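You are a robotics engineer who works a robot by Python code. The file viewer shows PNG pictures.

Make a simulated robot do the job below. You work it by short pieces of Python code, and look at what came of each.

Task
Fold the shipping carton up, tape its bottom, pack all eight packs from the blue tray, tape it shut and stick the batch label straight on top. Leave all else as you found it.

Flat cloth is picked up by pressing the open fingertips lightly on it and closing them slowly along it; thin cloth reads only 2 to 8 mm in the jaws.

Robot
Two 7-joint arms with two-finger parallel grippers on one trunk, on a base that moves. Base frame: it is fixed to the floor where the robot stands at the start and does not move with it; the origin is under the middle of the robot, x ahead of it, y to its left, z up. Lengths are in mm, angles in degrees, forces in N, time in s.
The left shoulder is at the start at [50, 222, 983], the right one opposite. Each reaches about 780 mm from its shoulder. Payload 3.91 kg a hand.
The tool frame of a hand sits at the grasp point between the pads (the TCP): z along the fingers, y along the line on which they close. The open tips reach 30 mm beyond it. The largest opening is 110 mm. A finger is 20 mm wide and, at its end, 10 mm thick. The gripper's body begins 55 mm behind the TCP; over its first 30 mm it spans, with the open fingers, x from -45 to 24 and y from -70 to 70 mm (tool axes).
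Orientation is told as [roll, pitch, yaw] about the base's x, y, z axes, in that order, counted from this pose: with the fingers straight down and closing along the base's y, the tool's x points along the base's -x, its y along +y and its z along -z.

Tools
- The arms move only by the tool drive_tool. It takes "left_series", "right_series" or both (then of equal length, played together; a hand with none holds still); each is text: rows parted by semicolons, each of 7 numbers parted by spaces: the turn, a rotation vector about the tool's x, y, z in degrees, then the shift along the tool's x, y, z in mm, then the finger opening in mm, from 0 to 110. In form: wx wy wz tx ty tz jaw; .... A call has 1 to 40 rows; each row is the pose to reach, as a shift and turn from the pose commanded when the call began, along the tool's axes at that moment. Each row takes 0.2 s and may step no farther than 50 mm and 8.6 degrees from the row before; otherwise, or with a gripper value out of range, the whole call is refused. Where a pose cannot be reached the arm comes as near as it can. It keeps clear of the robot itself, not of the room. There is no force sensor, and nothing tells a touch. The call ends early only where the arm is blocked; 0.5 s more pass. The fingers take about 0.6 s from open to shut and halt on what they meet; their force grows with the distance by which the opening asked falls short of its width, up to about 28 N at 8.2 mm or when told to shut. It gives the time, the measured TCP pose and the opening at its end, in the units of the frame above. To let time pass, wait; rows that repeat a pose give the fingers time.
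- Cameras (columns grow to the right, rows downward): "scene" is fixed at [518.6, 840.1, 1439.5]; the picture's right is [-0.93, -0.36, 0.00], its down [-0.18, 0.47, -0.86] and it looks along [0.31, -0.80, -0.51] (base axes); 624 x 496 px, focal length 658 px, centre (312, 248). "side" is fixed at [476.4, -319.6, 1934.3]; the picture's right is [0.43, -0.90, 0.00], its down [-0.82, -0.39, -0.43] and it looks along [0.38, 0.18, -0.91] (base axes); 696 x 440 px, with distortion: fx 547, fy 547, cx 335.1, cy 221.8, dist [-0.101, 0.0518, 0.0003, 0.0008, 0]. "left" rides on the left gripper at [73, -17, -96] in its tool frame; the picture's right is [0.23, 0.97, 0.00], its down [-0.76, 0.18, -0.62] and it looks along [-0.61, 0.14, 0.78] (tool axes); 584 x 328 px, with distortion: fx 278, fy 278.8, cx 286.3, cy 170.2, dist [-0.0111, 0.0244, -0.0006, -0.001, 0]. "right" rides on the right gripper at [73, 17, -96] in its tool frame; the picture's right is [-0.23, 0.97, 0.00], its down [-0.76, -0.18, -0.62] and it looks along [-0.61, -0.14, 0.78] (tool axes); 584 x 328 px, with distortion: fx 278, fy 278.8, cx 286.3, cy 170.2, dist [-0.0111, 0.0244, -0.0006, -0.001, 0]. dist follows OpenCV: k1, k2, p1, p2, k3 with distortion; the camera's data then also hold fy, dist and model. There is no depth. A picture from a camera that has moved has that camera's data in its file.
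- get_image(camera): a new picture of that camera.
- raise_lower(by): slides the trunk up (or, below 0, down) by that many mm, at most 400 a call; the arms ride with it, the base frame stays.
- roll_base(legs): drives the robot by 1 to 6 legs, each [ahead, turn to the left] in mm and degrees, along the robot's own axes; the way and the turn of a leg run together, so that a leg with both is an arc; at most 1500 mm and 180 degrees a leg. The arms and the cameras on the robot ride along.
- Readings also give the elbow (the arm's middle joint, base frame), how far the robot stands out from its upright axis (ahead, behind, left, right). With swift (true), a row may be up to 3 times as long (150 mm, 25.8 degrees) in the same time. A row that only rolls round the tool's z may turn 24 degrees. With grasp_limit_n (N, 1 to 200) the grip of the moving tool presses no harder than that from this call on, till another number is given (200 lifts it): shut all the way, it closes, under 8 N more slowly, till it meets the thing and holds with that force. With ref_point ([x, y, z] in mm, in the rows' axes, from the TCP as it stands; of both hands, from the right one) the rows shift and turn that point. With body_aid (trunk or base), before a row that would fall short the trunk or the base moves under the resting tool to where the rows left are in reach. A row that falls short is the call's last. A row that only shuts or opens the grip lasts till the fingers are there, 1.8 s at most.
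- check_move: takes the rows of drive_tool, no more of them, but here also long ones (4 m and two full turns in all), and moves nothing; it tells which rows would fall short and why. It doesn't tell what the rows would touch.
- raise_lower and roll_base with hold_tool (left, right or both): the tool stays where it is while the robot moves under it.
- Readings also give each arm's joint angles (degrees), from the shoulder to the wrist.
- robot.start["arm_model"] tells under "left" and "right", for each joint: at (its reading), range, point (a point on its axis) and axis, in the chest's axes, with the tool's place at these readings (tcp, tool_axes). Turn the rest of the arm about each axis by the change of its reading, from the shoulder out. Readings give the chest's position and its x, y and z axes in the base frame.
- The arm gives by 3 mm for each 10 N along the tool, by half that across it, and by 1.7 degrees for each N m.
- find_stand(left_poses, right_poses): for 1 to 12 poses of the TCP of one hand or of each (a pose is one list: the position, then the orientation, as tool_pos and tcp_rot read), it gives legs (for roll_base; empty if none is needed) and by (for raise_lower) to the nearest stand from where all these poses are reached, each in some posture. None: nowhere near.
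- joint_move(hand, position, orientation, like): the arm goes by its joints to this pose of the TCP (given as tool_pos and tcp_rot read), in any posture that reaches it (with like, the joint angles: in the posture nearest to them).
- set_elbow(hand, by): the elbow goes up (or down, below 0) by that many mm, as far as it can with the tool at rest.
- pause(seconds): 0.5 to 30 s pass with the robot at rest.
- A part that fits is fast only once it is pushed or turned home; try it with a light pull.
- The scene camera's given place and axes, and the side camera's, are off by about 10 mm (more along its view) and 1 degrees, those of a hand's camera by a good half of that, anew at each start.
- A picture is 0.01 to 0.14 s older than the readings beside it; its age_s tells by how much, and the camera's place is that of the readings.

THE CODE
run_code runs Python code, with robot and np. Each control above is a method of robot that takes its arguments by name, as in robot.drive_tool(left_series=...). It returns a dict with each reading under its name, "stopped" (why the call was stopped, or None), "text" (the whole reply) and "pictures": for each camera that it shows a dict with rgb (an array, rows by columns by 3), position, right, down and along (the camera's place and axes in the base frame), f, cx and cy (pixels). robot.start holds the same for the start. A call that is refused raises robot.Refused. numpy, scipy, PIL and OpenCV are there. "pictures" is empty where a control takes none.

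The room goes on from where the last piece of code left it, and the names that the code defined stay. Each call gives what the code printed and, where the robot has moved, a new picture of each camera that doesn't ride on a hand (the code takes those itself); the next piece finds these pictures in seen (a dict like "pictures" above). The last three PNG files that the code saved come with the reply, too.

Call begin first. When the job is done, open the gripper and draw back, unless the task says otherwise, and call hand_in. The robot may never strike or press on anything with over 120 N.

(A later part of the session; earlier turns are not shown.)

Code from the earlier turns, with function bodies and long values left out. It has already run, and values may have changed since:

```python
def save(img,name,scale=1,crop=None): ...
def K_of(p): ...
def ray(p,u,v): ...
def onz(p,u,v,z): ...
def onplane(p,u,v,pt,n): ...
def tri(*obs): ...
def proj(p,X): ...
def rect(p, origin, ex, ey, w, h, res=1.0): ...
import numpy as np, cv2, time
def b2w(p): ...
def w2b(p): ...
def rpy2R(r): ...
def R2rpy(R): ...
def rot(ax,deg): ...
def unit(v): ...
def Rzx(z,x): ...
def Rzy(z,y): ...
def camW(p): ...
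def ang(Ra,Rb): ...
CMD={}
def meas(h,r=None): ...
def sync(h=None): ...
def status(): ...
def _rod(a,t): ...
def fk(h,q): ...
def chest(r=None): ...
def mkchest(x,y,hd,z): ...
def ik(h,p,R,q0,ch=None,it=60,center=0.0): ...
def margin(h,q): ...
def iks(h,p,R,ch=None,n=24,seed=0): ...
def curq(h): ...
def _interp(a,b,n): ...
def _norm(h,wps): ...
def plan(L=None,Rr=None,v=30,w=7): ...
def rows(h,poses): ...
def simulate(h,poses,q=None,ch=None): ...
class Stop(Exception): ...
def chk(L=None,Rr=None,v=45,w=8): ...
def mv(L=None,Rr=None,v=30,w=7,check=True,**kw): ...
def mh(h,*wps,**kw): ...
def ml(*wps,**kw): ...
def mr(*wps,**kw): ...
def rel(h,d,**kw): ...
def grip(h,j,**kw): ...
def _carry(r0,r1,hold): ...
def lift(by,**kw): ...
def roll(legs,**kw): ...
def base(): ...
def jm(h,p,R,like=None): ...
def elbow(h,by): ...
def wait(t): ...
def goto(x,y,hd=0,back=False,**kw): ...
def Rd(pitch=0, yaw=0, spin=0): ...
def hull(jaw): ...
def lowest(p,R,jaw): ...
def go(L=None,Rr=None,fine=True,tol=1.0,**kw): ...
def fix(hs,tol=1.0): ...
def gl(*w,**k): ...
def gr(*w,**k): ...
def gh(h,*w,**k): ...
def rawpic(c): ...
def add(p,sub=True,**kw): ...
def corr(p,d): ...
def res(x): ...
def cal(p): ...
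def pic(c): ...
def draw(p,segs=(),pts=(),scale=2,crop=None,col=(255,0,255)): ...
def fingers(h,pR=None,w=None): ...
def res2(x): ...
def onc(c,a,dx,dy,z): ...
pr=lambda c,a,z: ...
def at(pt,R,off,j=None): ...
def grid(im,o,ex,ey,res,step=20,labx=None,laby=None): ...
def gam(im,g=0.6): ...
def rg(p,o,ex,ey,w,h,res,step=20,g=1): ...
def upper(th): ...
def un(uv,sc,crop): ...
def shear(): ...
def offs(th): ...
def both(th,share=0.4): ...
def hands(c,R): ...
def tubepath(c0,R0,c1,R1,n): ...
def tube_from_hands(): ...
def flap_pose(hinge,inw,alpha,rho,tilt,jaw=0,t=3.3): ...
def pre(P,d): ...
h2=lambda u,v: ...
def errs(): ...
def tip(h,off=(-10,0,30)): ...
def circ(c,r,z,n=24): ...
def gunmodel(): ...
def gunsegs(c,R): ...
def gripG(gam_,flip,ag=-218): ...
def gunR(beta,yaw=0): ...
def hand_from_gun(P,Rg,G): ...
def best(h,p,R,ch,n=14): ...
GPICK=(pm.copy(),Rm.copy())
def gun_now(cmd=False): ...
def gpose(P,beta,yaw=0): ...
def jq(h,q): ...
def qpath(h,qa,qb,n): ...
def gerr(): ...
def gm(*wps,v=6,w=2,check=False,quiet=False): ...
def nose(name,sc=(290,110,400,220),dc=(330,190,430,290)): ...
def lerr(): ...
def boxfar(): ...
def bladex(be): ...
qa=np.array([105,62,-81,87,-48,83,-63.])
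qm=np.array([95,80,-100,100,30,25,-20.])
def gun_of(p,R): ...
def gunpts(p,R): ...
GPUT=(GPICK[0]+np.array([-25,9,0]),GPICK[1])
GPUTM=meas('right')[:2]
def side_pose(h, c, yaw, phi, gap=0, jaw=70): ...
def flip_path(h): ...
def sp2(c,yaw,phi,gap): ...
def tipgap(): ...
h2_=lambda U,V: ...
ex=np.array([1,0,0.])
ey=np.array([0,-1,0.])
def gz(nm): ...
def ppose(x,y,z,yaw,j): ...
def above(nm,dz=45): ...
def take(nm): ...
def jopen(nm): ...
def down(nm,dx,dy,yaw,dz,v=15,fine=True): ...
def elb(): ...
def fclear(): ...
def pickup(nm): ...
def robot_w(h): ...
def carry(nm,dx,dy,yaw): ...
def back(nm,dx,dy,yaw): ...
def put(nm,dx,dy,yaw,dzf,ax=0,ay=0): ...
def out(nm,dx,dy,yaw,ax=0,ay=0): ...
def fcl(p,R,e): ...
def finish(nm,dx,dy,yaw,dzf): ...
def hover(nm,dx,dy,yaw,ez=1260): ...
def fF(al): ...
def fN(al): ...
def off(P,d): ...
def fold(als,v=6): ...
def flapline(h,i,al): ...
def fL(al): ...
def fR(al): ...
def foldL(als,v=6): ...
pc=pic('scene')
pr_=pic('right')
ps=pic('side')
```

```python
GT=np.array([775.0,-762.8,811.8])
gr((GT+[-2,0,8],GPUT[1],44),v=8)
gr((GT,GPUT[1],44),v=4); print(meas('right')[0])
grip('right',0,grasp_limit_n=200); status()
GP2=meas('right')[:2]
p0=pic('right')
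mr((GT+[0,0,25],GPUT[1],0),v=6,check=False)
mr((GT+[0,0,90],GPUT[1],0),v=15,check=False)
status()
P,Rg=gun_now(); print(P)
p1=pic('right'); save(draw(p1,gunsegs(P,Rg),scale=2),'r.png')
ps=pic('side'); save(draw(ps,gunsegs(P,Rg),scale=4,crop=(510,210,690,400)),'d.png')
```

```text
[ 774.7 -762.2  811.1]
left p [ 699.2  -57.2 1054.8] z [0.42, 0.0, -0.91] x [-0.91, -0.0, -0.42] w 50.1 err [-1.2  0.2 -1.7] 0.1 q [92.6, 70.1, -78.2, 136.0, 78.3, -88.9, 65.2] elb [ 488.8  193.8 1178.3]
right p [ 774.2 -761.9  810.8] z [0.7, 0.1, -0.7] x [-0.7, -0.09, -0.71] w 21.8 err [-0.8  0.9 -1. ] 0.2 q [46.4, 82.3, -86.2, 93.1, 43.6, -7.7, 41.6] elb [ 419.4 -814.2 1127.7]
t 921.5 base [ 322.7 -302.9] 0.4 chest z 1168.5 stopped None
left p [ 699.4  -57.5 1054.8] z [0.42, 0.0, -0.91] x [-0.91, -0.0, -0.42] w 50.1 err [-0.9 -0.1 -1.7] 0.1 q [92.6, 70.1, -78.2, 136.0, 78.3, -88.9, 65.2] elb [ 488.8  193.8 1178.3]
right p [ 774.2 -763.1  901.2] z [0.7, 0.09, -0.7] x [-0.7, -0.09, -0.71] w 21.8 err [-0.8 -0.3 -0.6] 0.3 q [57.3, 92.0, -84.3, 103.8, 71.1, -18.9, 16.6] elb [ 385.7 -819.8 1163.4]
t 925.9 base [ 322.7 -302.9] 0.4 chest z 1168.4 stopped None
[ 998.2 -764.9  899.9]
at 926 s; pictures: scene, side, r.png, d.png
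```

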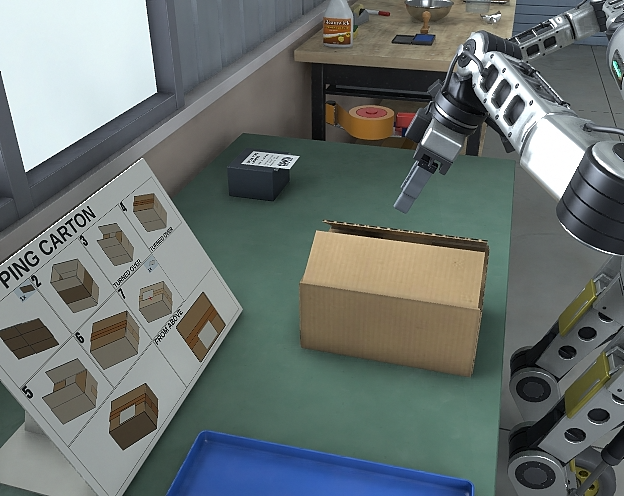

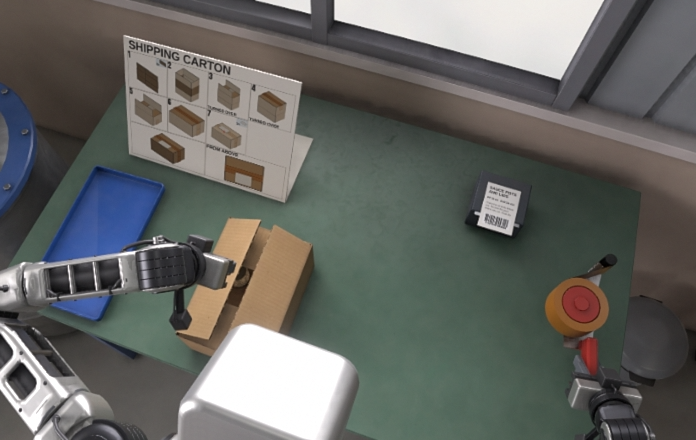

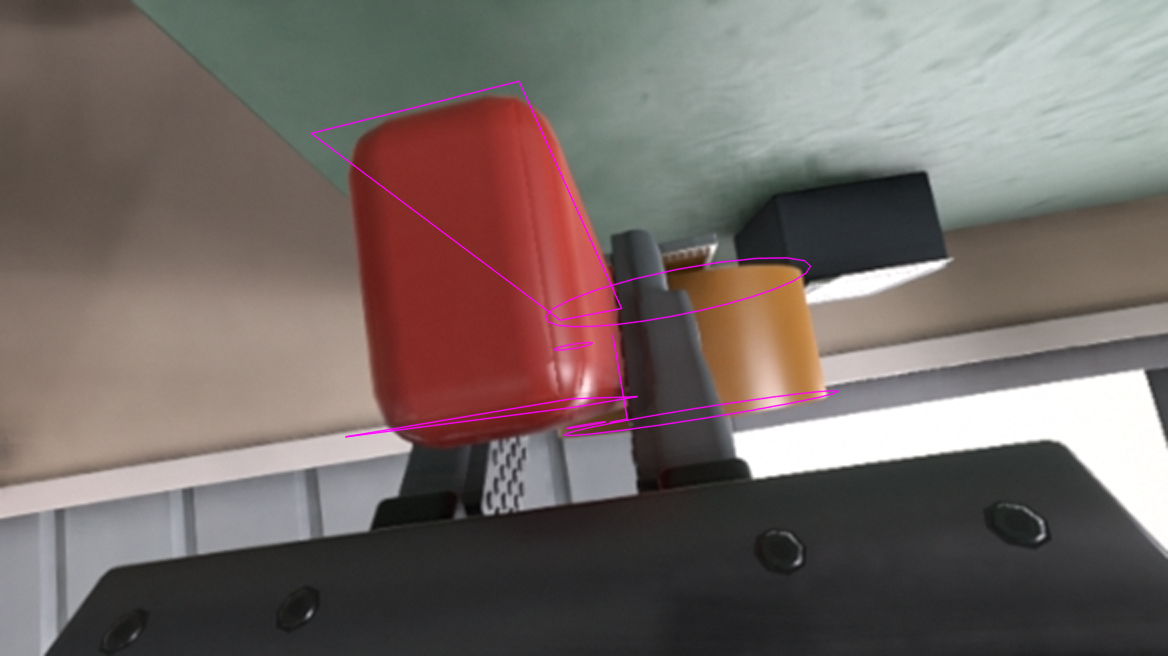

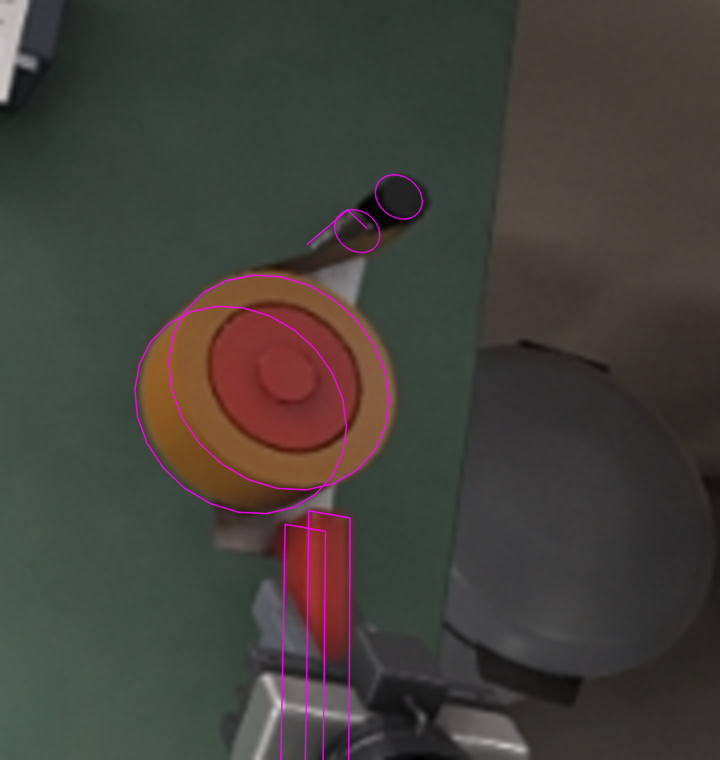

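```python
lift(60)
sync('right')
qn=np.array(curq('right'))
W=qpath('right',qn,qm,12)
for w in W[::3]: print(np.round(gunpts(w[0],w[1]).min(0)),np.round(gunpts(w[0],w[1]).max(0)))
mr(*W,v=25,w=6,check=False)
status()
roll([[-220,0],[0,-60],[-243,0],[0,60]])
print(base())
```

```text
[ 718. -782.  955.] [1030. -645. 1027.]
[ 773. -771. 1005.] [1056. -586. 1155.]
[ 816. -748. 1073.] [1028. -523. 1255.]
[ 842. -711. 1143.] [ 960. -432. 1310.]
left p [ 699.8  -58.5 1115.8] z [0.42, 0.0, -0.91] x [-0.91, -0.0, -0.42] w 50.1 err [-0.1 -0.6  0.9] 0.0 q [88.1, 70.1, -75.9, 136.6, 75.9, -88.8, 65.4] elb [ 490.3  195.  1241. ]
right p [ 863.6 -605.1 1229.6] z [0.74, 0.67, 0.13] x [0.68, -0.72, -0.16] w 21.8 err [-0.5  0.6  0.8] 0.3 q [74.7, 79.5, -79.1, 99.6, 23.8, 24.5, -17.0] elb [ 447.9 -811.8 1225.8]
t 932.6 base [ 322.7 -302.9] 0.4 chest z 1239.9 stopped None
[-21.1 -87.4  -1.3]
at 941 s; pictures: scene, side
```

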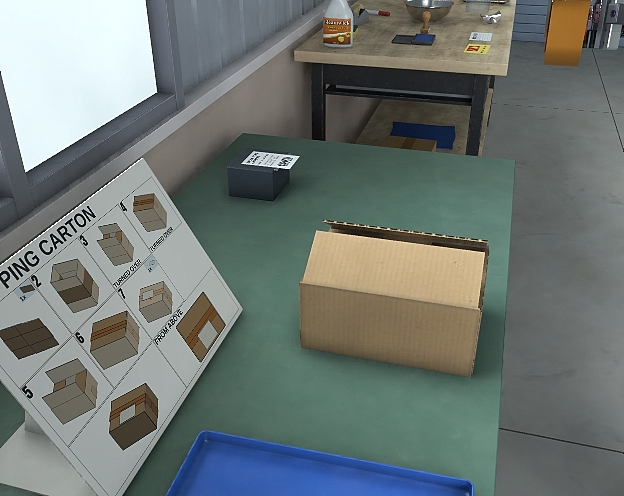

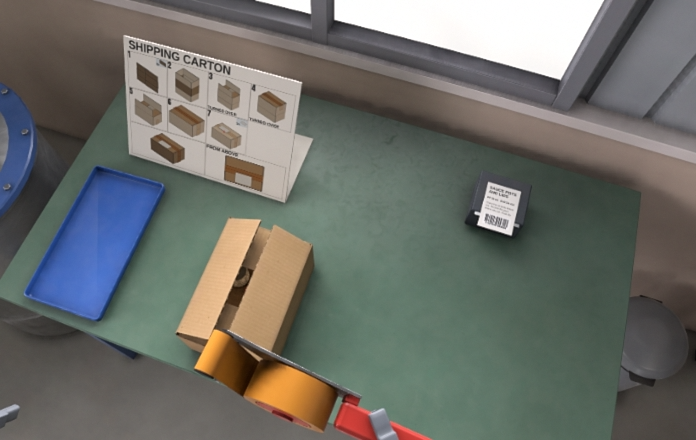

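```python
elbow('right',70)
sync('right')
qn=np.array(curq('right')); print(np.round(qn))
W=qpath('right',qn,qa,12)
mr(*W,v=25,w=6,check=False)
status(); print(gun_now())
XF,XN,YS,ZT_=848.7,584.7,-90.2,904.5
ST_=[('S1',[XF+8,YS,ZT_-53],7),('S2',[XF+8,YS,ZT_+10],7),('S3',[XF-75,YS,ZT_+10],7),('S3b',[XF-75,YS,ZT_+10],22),('mid',[700,YS,ZT_+10],35),('S4',[XN+10,YS,ZT_+10],46),('S4b',[XN-8,YS,ZT_],54),('S5',[XN-8,YS,ZT_-60],54),('S6',[XN-12,YS,ZT_-60],33)]
for xb,zc in [(316,1150),(316,1235),(150,1150),(150,1235),(60,1150),(60,1235),(0,1150),(0,1235)]:
    ch=mkchest(xb,-90,0,zc); print('---',xb,zc)
    q=np.array([85,45,-70,80,-60,80,-60.])
    for nm,P,be in ST_:
        w=gpose(np.array(P,float),be); r=ik('right',w[0],w[1],q,ch,center=0.0)
        if r[1]<1: q=r[0]; print(nm,np.round(w[0]),np.round(r[0]),np.round(r[2]))
```

```text
[ 130.   74. -145.   99.   54.   34.  -39.]
left p [ 360.1  145.6 1116. ] z [0.42, -0.01, -0.91] x [-0.91, 0.03, -0.42] w 50.1 err [-0.2  0.2  0.1] 0.2 q [87.9, 70.4, -75.7, 136.7, 75.7, -88.5, 64.9] elb [ 154.3  403.8 1240.3]
right p [ 440.4 -336.4 1264.2] z [0.13, 0.71, -0.7] x [-0.11, 0.71, 0.7] w 21.8 err [-0.7  1.3  1.3] 0.3 q [133.6, 59.4, -121.3, 87.5, -30.6, 73.5, -74.0] elb [ 147.3 -561.4 1347.1]
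t 949.4 base [-21.1 -87.4] -1.3 chest z 1240.2 stopped None
(array([ 447.8, -333.7, 1040.3]), array([[ 0.2,  1. , -0. ],
       [ 0. , -0. , -1. ],
       [-1. ,  0.2, -0. ]]))
--- 316 1150
S1 [ 861.  -92. 1076.] [ 88.  26. -75.  75. -70.  66. -47.] [ 643. -423. 1145.]
S2 [ 861.  -92. 1139.] [ 94.  23. -73.  71. -67.  72. -45.] [ 645. -413. 1177.]
S3 [ 778.  -92. 1139.] [ 95.  34. -73.  96. -69.  66. -30.] [ 623. -461. 1176.]
S3b [ 720.  -92. 1132.] [ 97.  42. -76. 119. -85.  56. -18.] [ 598. -496. 1182.]
--- 316 1235
S1 [ 861.  -92. 1076.] [ 79.  26. -77.  76. -73.  59. -52.] [ 637. -427. 1188.]
S2 [ 861.  -92. 1139.] [ 85.  26. -75.  76. -71.  64. -48.] [ 642. -425. 1218.]
S3 [ 778.  -92. 1139.] [ 86.  36. -77. 100. -76.  58. -32.] [ 618. -472. 1220.]
S3b [ 720.  -92. 1132.] [ 87.  44. -82. 123. -99.  48. -17.] [ 594. -504. 1226.]
--- 150 1150
S3 [ 778.  -92. 1139.] [ 98.   3. -71.  25. -65.  82. -69.] [ 494. -310. 1200.]
S3b [ 720.  -92. 1132.] [ 93.  26. -74.  75. -75.  61. -51.] [ 476. -424. 1172.]
mid [ 598.  -92. 1114.] [ 95.  42. -80. 117. -99.  47. -23.] [ 433. -497. 1173.]
--- 150 1235
S3 [ 778.  -92. 1139.] [ 89.   9. -73.  37. -66.  73. -69.] [ 497. -337. 1233.]
S3b [ 720.  -92. 1132.] [ 85.  28. -77.  79. -79.  53. -53.] [ 472. -433. 1214.]
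mid [ 598.  -92. 1114.] [  84.   43.  -86.  119. -113.   40.  -20.] [ 430. -501. 1214.]
S6 [ 478.  -92. 1048.] [  70.   47.  -90.  141. -145.   49.    3.] [ 405. -515. 1159.]
--- 60 1150
S3b [ 720.  -92. 1132.] [ 96.   6. -70.  31. -70.  70. -77.] [ 406. -323. 1186.]
mid [ 598.  -92. 1114.] [ 91.  34. -77.  95. -89.  48. -43.] [ 368. -462. 1159.]
S4 [ 457.  -92. 1091.] [  90.   46.  -82.  134. -125.   48.   -7.] [ 331. -512. 1153.]
S5 [ 416.  -92. 1000.] [  63.   46.  -83.  143. -163.   52.   -4.] [ 307. -514. 1054.]
S6 [ 478.  -92. 1048.] [  84.   44.  -81.  125. -112.   46.  -16.] [ 336. -505. 1128.]
--- 60 1235
S3b [ 720.  -92. 1132.] [ 86.   9. -71.  39. -72.  62. -78.] [ 406. -342. 1221.]
mid [ 598.  -92. 1114.] [ 82.  35. -82.  97. -97.  40. -44.] [ 363. -467. 1204.]
S4 [ 457.  -92. 1091.] [  72.   46.  -84.  133. -144.   45.   -7.] [ 322. -512. 1170.]
S4b [ 416.  -92. 1060.] [  42.   44.  -68.  141. -163.   53.  -19.] [ 269. -505. 1072.]
S5 [ 416.  -92. 1000.] [  14.   35.  -50.  134. -163.   47.  -44.] [ 181. -472.  994.]
S6 [ 478.  -92. 1048.] [  36.   31.  -45.  123. -129.   65.  -40.] [ 278. -451. 1031.]
--- 0 1150
mid [ 598.  -92. 1114.] [ 89.  26. -74.  77. -84.  51. -57.] [ 326. -426. 1151.]
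S4 [ 457.  -92. 1091.] [  88.   43.  -80.  121. -118.   44.  -20.] [ 281. -501. 1145.]
S4b [ 416.  -92. 1060.] [  80.   46.  -82.  133. -142.   46.   -9.] [ 269. -512. 1113.]
S5 [ 416.  -92. 1000.] [  70.   46.  -85.  131. -156.   42.   -7.] [ 259. -511. 1074.]
S6 [ 478.  -92. 1048.] [  91.   41.  -89.  111. -101.   38.  -28.] [ 289. -491. 1154.]
--- 0 1235
mid [ 598.  -92. 1114.] [ 80.  27. -77.  79. -88.  43. -60.] [ 320. -432. 1193.]
S4 [ 457.  -92. 1091.] [  73.   43.  -82.  121. -133.   39.  -19.] [ 272. -501. 1172.]
S4b [ 416.  -92. 1060.] [  61.   45.  -81.  129. -159.   41.  -11.] [ 248. -509. 1129.]
S5 [ 416.  -92. 1000.] [  42.   42.  -71.  124. -163.   37.  -23.] [ 210. -498. 1065.]
S6 [ 478.  -92. 1048.] [  66.   39.  -76.  109. -115.   42.  -34.] [ 275. -484. 1142.]
at 949 s; pictures: scene, side
```

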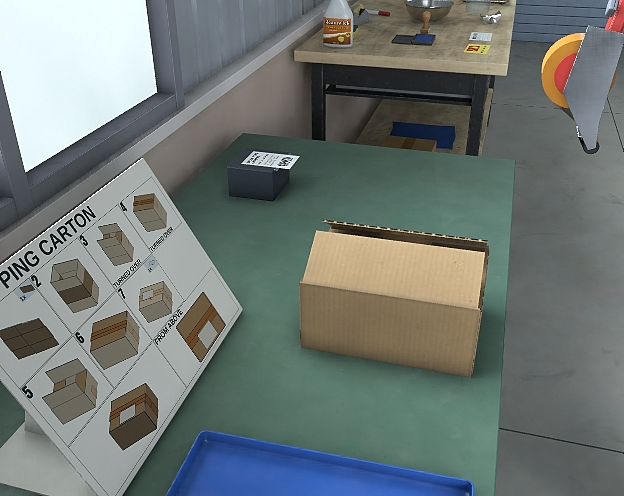

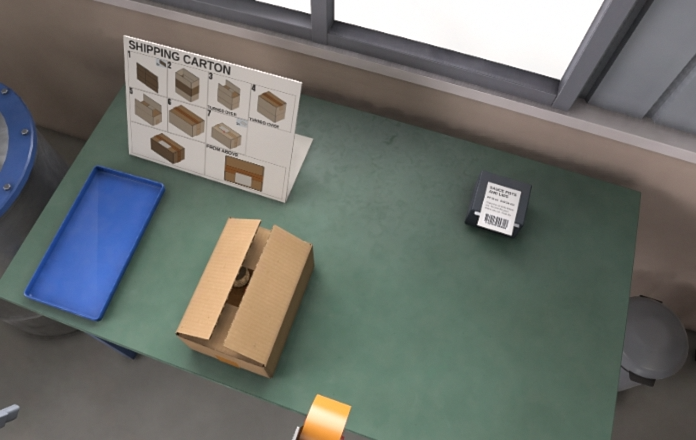

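```python
elbow('right',-70)
goto(296,-90,0); lift(-65); status()
sync('right')
P,Rg=gun_now(); print(P)
w1=gpose(np.array([860,-250,1000.]),7); w2=gpose(np.array([885,YS,990.]),7)
print(chk(Rr=[w1,w2]))
gr(w1,w2,v=20,w=3)
status(); P,Rg=gun_now(); print(P)
ps=pic('side');pc=pic('scene')
u,v=proj(pc,P);save(draw(pc,gunsegs(P,Rg),scale=5,crop=(int(u)-80,int(v)-130,int(u)+80,int(v)+40)),'s.png')
u,v=proj(ps,P);save(draw(ps,gunsegs(P,Rg),scale=5,crop=(int(u)-70,int(v)-100,int(u)+90,int(v)+60)),'d.png')
```

```text
left p [ 673.3  152.6 1050.1] z [0.42, -0.0, -0.91] x [-0.91, 0.0, -0.42] w 50.1 err [0. 0. 0.] 0.0 q [89.4, 70.2, -76.4, 136.4, 76.6, -88.7, 64.9] elb [ 463.2  407.7 1173.5]
right p [ 764.7 -325.4 1199.2] z [0.11, 0.7, -0.7] x [-0.14, 0.71, 0.69] w 21.8 err [0. 0. 0.] 0.0 q [108.0, 62.0, -84.1, 87.2, -46.8, 82.4, -63.0] elb [ 498.8 -564.3 1219.5]
t 955.1 base [297.7 -91.9] 0.3 chest z 1171.1 stopped None
[ 772.7 -324.4  975.3]
every row is in reach
left p [ 673.2  154.2 1051.4] z [0.42, -0.0, -0.91] x [-0.91, 0.0, -0.42] w 50.1 err [-0.1  1.6  1.3] 0.3 q [89.1, 70.4, -76.5, 136.6, 76.3, -88.4, 64.9] elb [ 461.4  406.7 1177.5]
right p [ 887.4  -95.5 1215.4] z [0.09, 0.71, -0.7] x [-0.08, 0.71, 0.7] w 21.8 err [-1.7 -3.1  1.4] 0.1 q [106.9, 13.1, -85.3, 43.7, -50.4, 77.4, -58.6] elb [ 629.1 -360.7 1258.3]
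t 959.2 base [297.7 -91.9] 0.3 chest z 1173.4 stopped None
[883.6 -93.2 991.4]
Traceback (most recent call last):
  File "code153", line 11, in <module>
    u,v=proj(pc,P);save(draw(pc,gunsegs(P,Rg),scale=5,crop=(int(u)-80,int(v)-130,int(u)+80,int(v)+40)),'s.png')
    ^^^
ValueError: not enough values to unpack (expected 2, got 1)
at 959 s; pictures: scene, side
```

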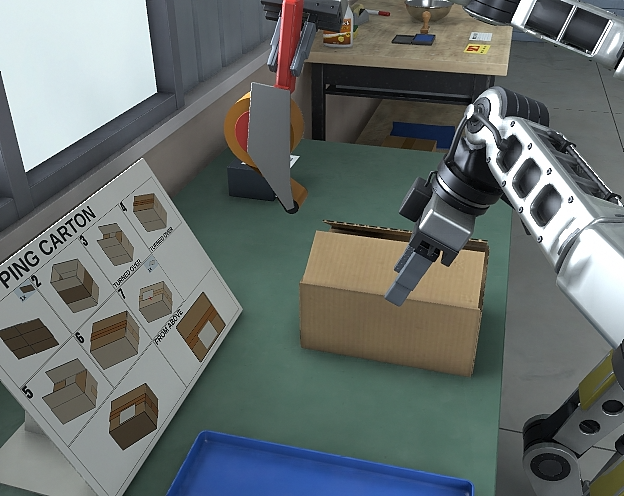

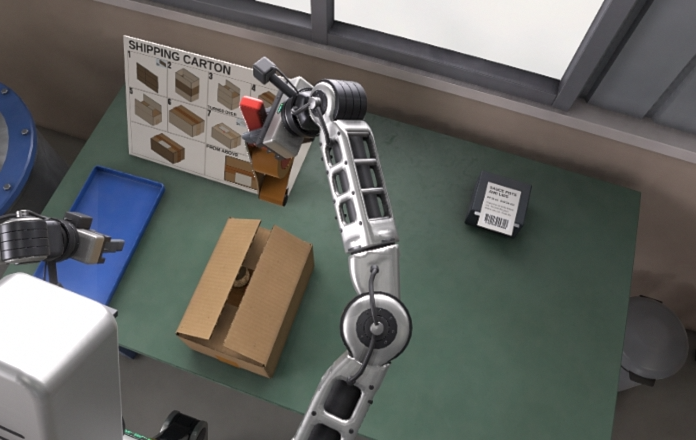

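```python
RH=Rd(15,0,0)
def press(x,y,z,R=RH,j=50): return at(np.array([x,y,z],float),R,np.array([10,0,30.]),j)
gl(press(700,60,1030),press(712,YS,990),v=25)
gm((np.array([885,YS,945.]),7),v=12); fix(['right']); P,Rg=gun_now(); print(P)
def views(P,Rg):
    ps=pic('side');pc=pic('scene');pl=pic('left')
    u,v=np.ravel(proj(pc,P));save(draw(pc,gunsegs(P,Rg),scale=5,crop=(int(u)-80,int(v)-130,int(u)+80,int(v)+40)),'s.png')
    u,v=np.ravel(proj(ps,P));save(draw(ps,gunsegs(P,Rg),scale=5,crop=(int(u)-70,int(v)-100,int(u)+90,int(v)+60)),'d.png')
    save(draw(pl,gunsegs(P,Rg),scale=2),'l.png')
    return ps,pc,pl
ps,pc,pl=views(P,Rg); status()
```

```text
[885.  -90.2 945. ] 7 [884.  -92.4 945.2] [-1.  -2.2  0.2] [-0.1  0.1  0. ] 21.8
[885.3 -90.5 945.9]
left p [ 714.   -90.2 1022.3] z [0.26, -0.0, -0.97] x [-0.97, -0.0, -0.26] w 50.1 err [ 0.1 -0.   0.7] 0.2 q [89.6, 15.6, -83.1, 104.5, 76.1, -95.9, 86.9] elb [ 637.7  193.7 1174.7]
right p [ 889.6  -92.  1169.9] z [0.09, 0.7, -0.71] x [-0.08, 0.71, 0.7] w 21.8 err [0.5 0.4 0.9] 0.2 q [102.5, 15.9, -86.1, 50.0, -52.1, 72.3, -58.7] elb [ 632.9 -374.1 1236.4]
t 963.7 base [297.7 -91.9] 0.3 chest z 1170.6 stopped None
at 964 s; pictures: scene, side, s.png, d.png, l.png
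```

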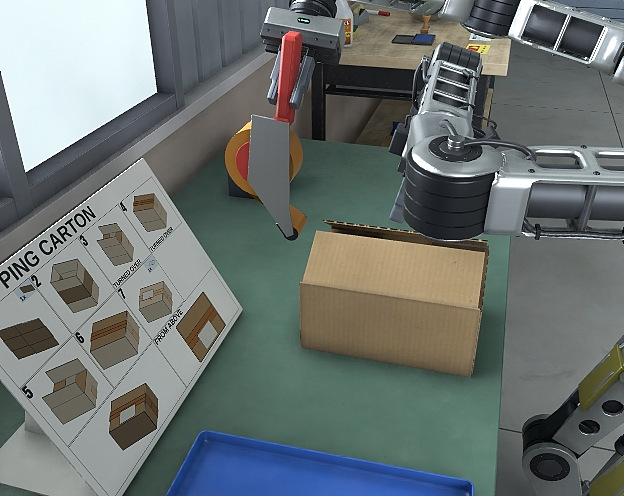

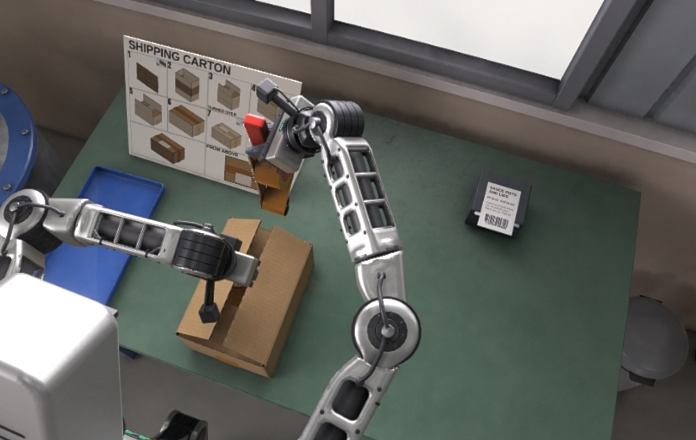

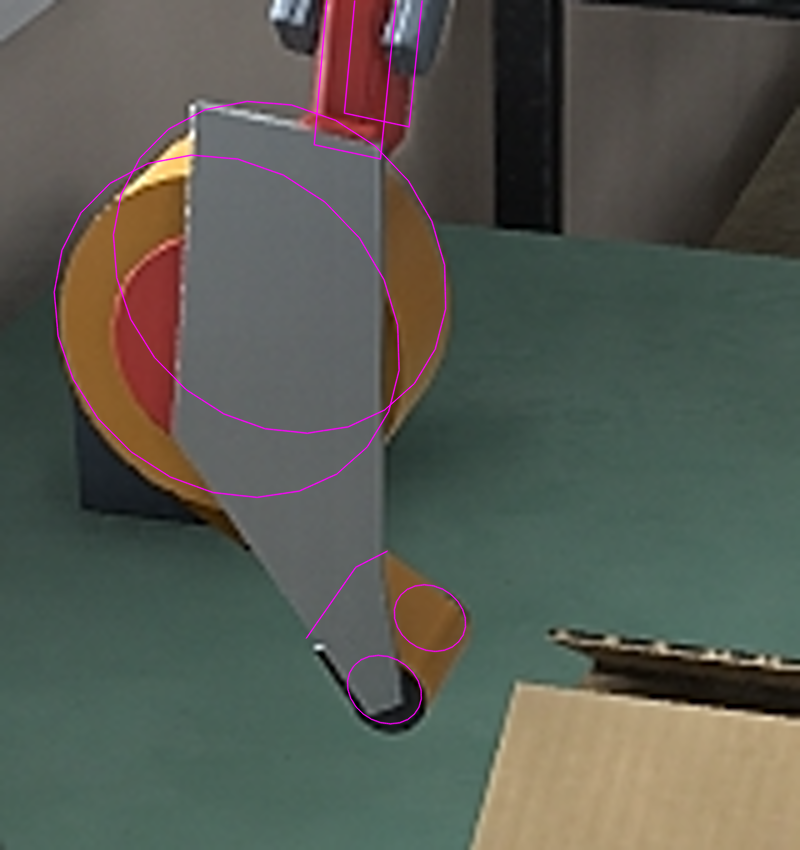

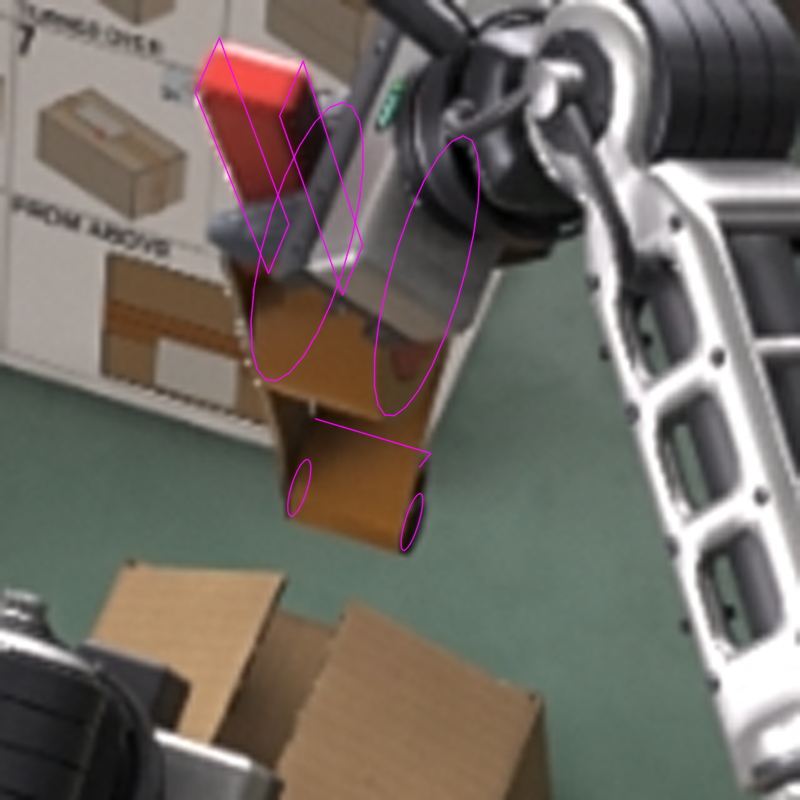

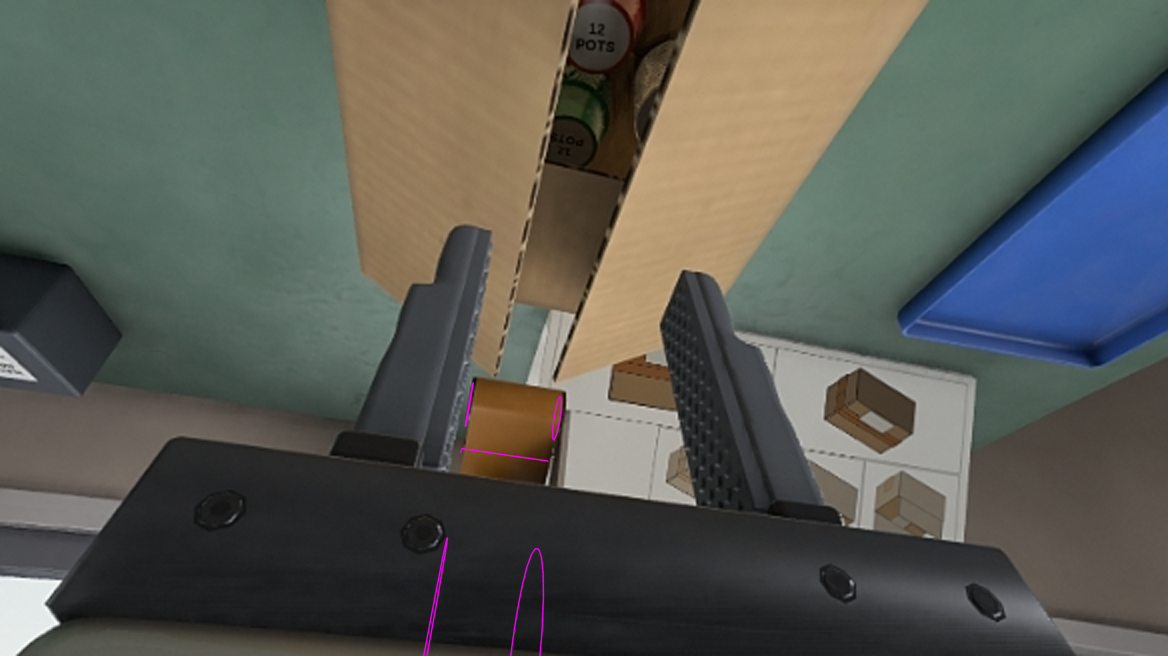

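```python
gl(press(712,YS,945),v=15)
for z in [925,912,905,901,898.5]:
    ml(press(712,YS,z),v=5,check=False); print(z,np.round(meas('left')[0]-CMD['left'][0],1),np.round(tip('left',(10,0,30)),1))
ps=pic('side');pl=pic('left');pc=pic('scene')
save(rg(ps,np.array([560,35,904.5]),ex,ey,360,250,0.35),'d.png'); save(pl['rgb'],'l.png',2)
```

```text
925 [0.  1.2 1.7] [712.  -89.2 926.7]
912 [-0.4  0.9  2. ] [711.5 -89.5 914. ]
905 [-0.7 -0.6  2.6] [711.3 -91.1 907.6]
901 [-0.2  0.7  2.3] [711.7 -89.7 903.3]
898.5 [-0.2  0.6  4.6] [711.7 -89.7 903.1]
at 969 s; pictures: scene, side, d.png, l.png
```

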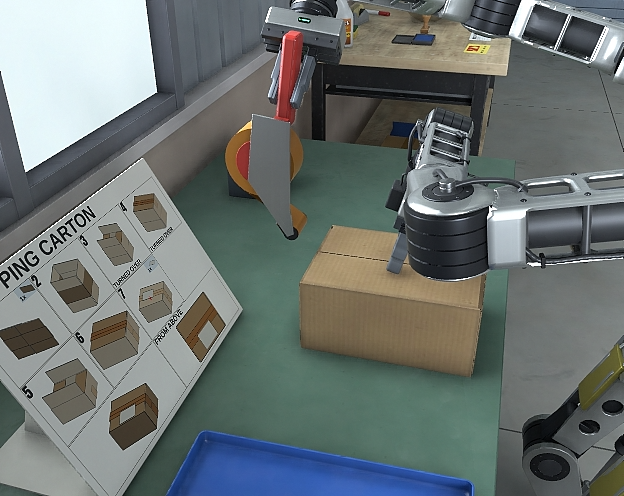

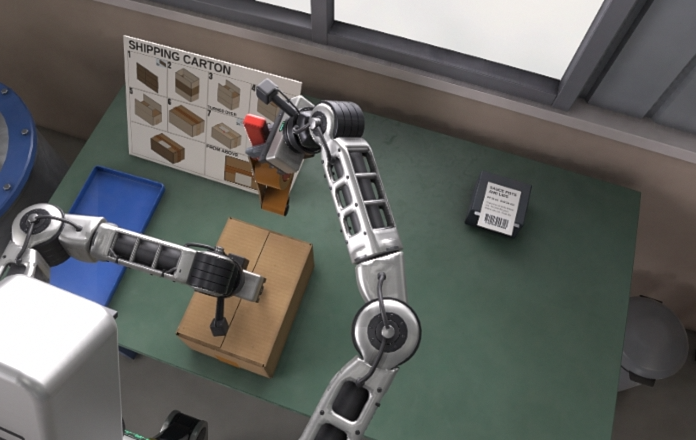

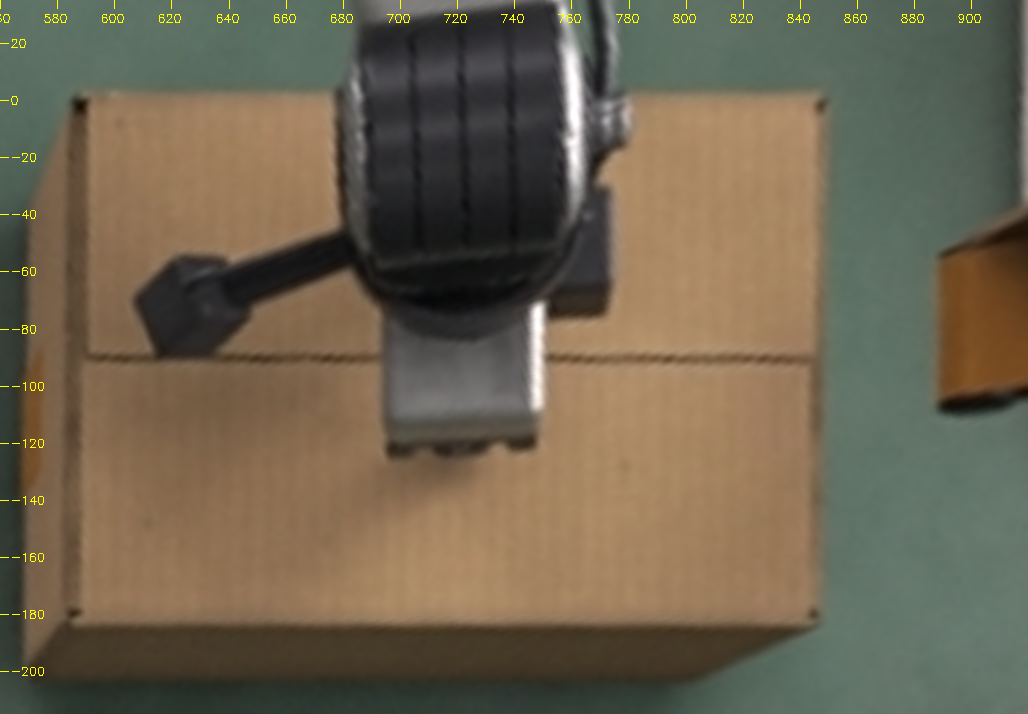

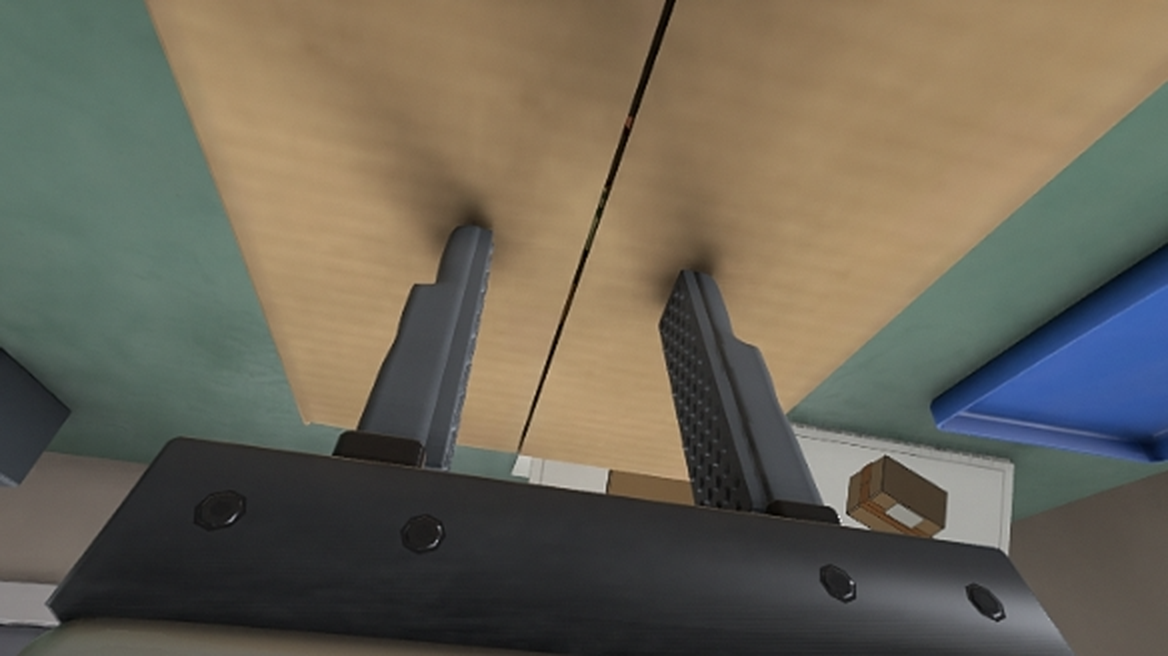

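```python
gm((np.array([878,YS,890.]),7),(np.array([872,YS,850.5]),7),v=12)
fix(['right']); print(gun_now()[0])
for x in [864,859,855,852.5]:
    gm((np.array([x,YS,850.5]),7),v=2.5)
print('left',np.round(meas('left')[0]-CMD['left'][0],1))
P,Rg=gun_now(); pc=pic('scene');ps=pic('side')
u,v=np.ravel(proj(pc,P));save(draw(pc,gunsegs(P,Rg),scale=5,crop=(int(u)-80,int(v)-130,int(u)+80,int(v)+50)),'s.png')
save(rg(ps,np.array([560,35,904.5]),ex,ey,360,250,0.35),'d.png')
```

```text
[872.  -90.2 850.5] 7 [871.5 -89.3 851.5] [-0.5  0.9  1. ] [ 0.  -0.1 -0. ] 21.8
[872.5 -90.1 849.8]
[864.  -90.2 850.5] 7 [864.3 -91.8 850.2] [ 0.3 -1.6 -0.3] [-0.1 -0.2 -0.2] 21.8
[859.  -90.2 850.5] 7 [864.2 -90.1 848.4] [ 5.2  0.1 -2.1] [ 0.1 -0.7 -0.2] 21.8
[855.  -90.2 850.5] 7 [863.4 -89.6 851.2] [8.4 0.6 0.7] [ 0.3 -1.4 -0.2] 21.8
[852.5 -90.2 850.5] 7 [863.3 -89.6 850. ] [10.8  0.6 -0.5] [ 0.2 -1.8 -0.3] 21.8
left [-0.2  0.6  4.5]
at 976 s; pictures: scene, side, s.png, d.png
```

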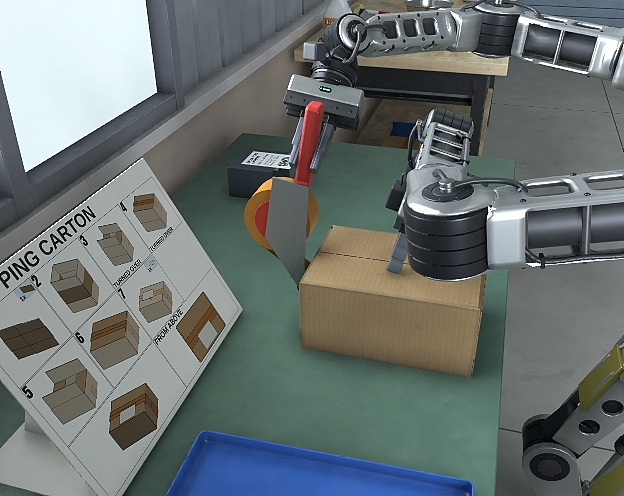

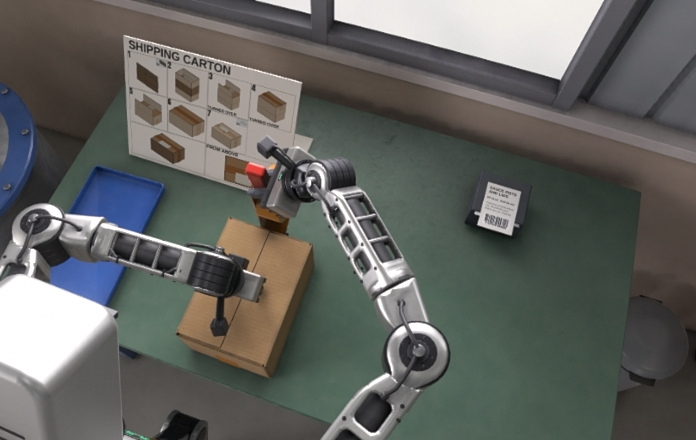

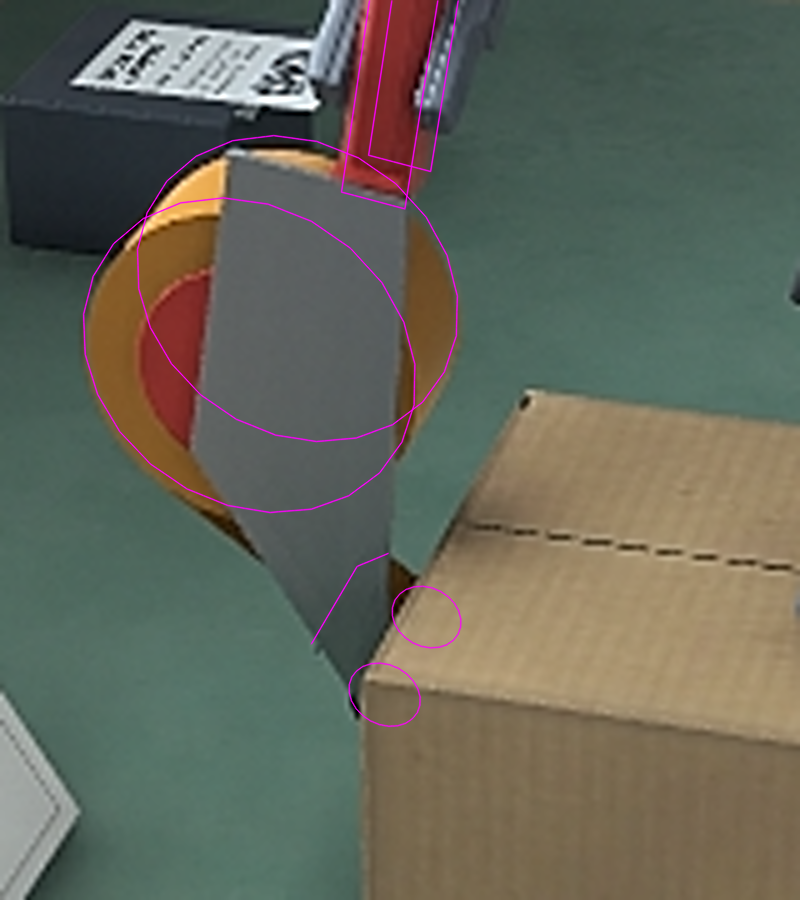

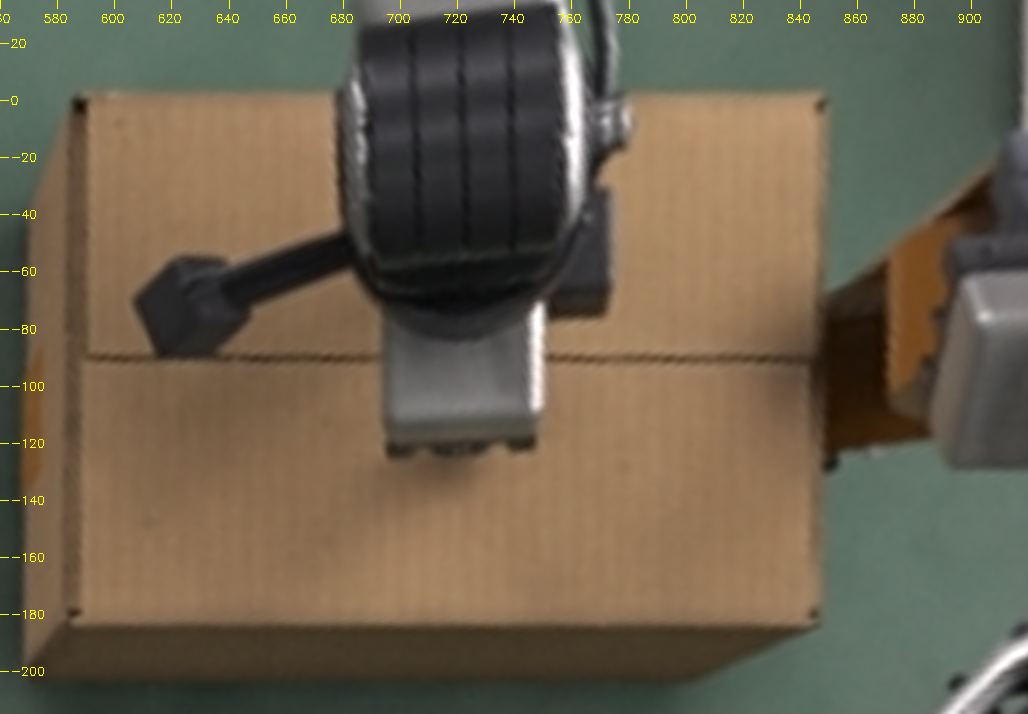

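```python
wait(0.5)
for z in [868,886,902]:
    gm((np.array([854,YS,z]),7),v=4)
for x,z in [(853.5,907),(852.5,911),(850,913.5),(845,914.5)]:
    gm((np.array([x,YS,z]),7),v=2)
for x in [830,810]:
    gm((np.array([x,YS,914.5]),7),v=4)
print('left',np.round(meas('left')[0]-CMD['left'][0],1))
P,Rg=gun_now(); pc=pic('scene');ps=pic('side');pl=pic('left')
u,v=np.ravel(proj(pc,P));save(pc['rgb'],'s.png',5,(int(u)-80,int(v)-110,int(u)+80,int(v)+50))
save(rg(ps,np.array([560,35,904.5]),ex,ey,360,250,0.35),'d.png'); save(pl['rgb'],'l.png',2)
```

```text
[854.  -90.2 868. ] 7 [863.1 -92.4 867.4] [ 9.1 -2.2 -0.6] [ 0.  -1.5 -0.3] 21.8
[854.  -90.2 886. ] 7 [862.5 -92.2 884.9] [ 8.5 -2.  -1.1] [ 0.1 -1.6 -0.2] 21.8
[854.  -90.2 902. ] 7 [863.4 -90.1 901.5] [ 9.4  0.1 -0.5] [ 0.1 -1.5 -0.3] 21.8
[853.5 -90.2 907. ] 7 [860.6 -92.  908.3] [ 7.1 -1.8  1.3] [ 0.3 -1.  -0.2] 21.8
[852.5 -90.2 911. ] 7 [855.6 -90.2 910.7] [ 3.1 -0.  -0.3] [ 0.3 -0.5 -0. ] 21.8
[850.  -90.2 913.5] 7 [853.  -90.2 913.3] [ 3.  -0.  -0.2] [ 0.3 -0.5 -0.1] 21.8
[845.  -90.2 914.5] 7 [850.5 -89.2 916.3] [5.5 1.  1.8] [ 0.5 -0.8 -0.2] 21.8
[830.  -90.2 914.5] 7 [832.  -90.7 918.6] [ 2.  -0.5  4.1] [ 0.4  0.1 -0.1] 21.8
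[810.  -90.2 914.5] 7 [811.3 -90.  917.1] [1.3 0.2 2.6] [ 0.4 -0.  -0.1] 21.8
left [-0.3  0.6  4.5]
at 986 s; pictures: scene, side, s.png, d.png, l.png
```

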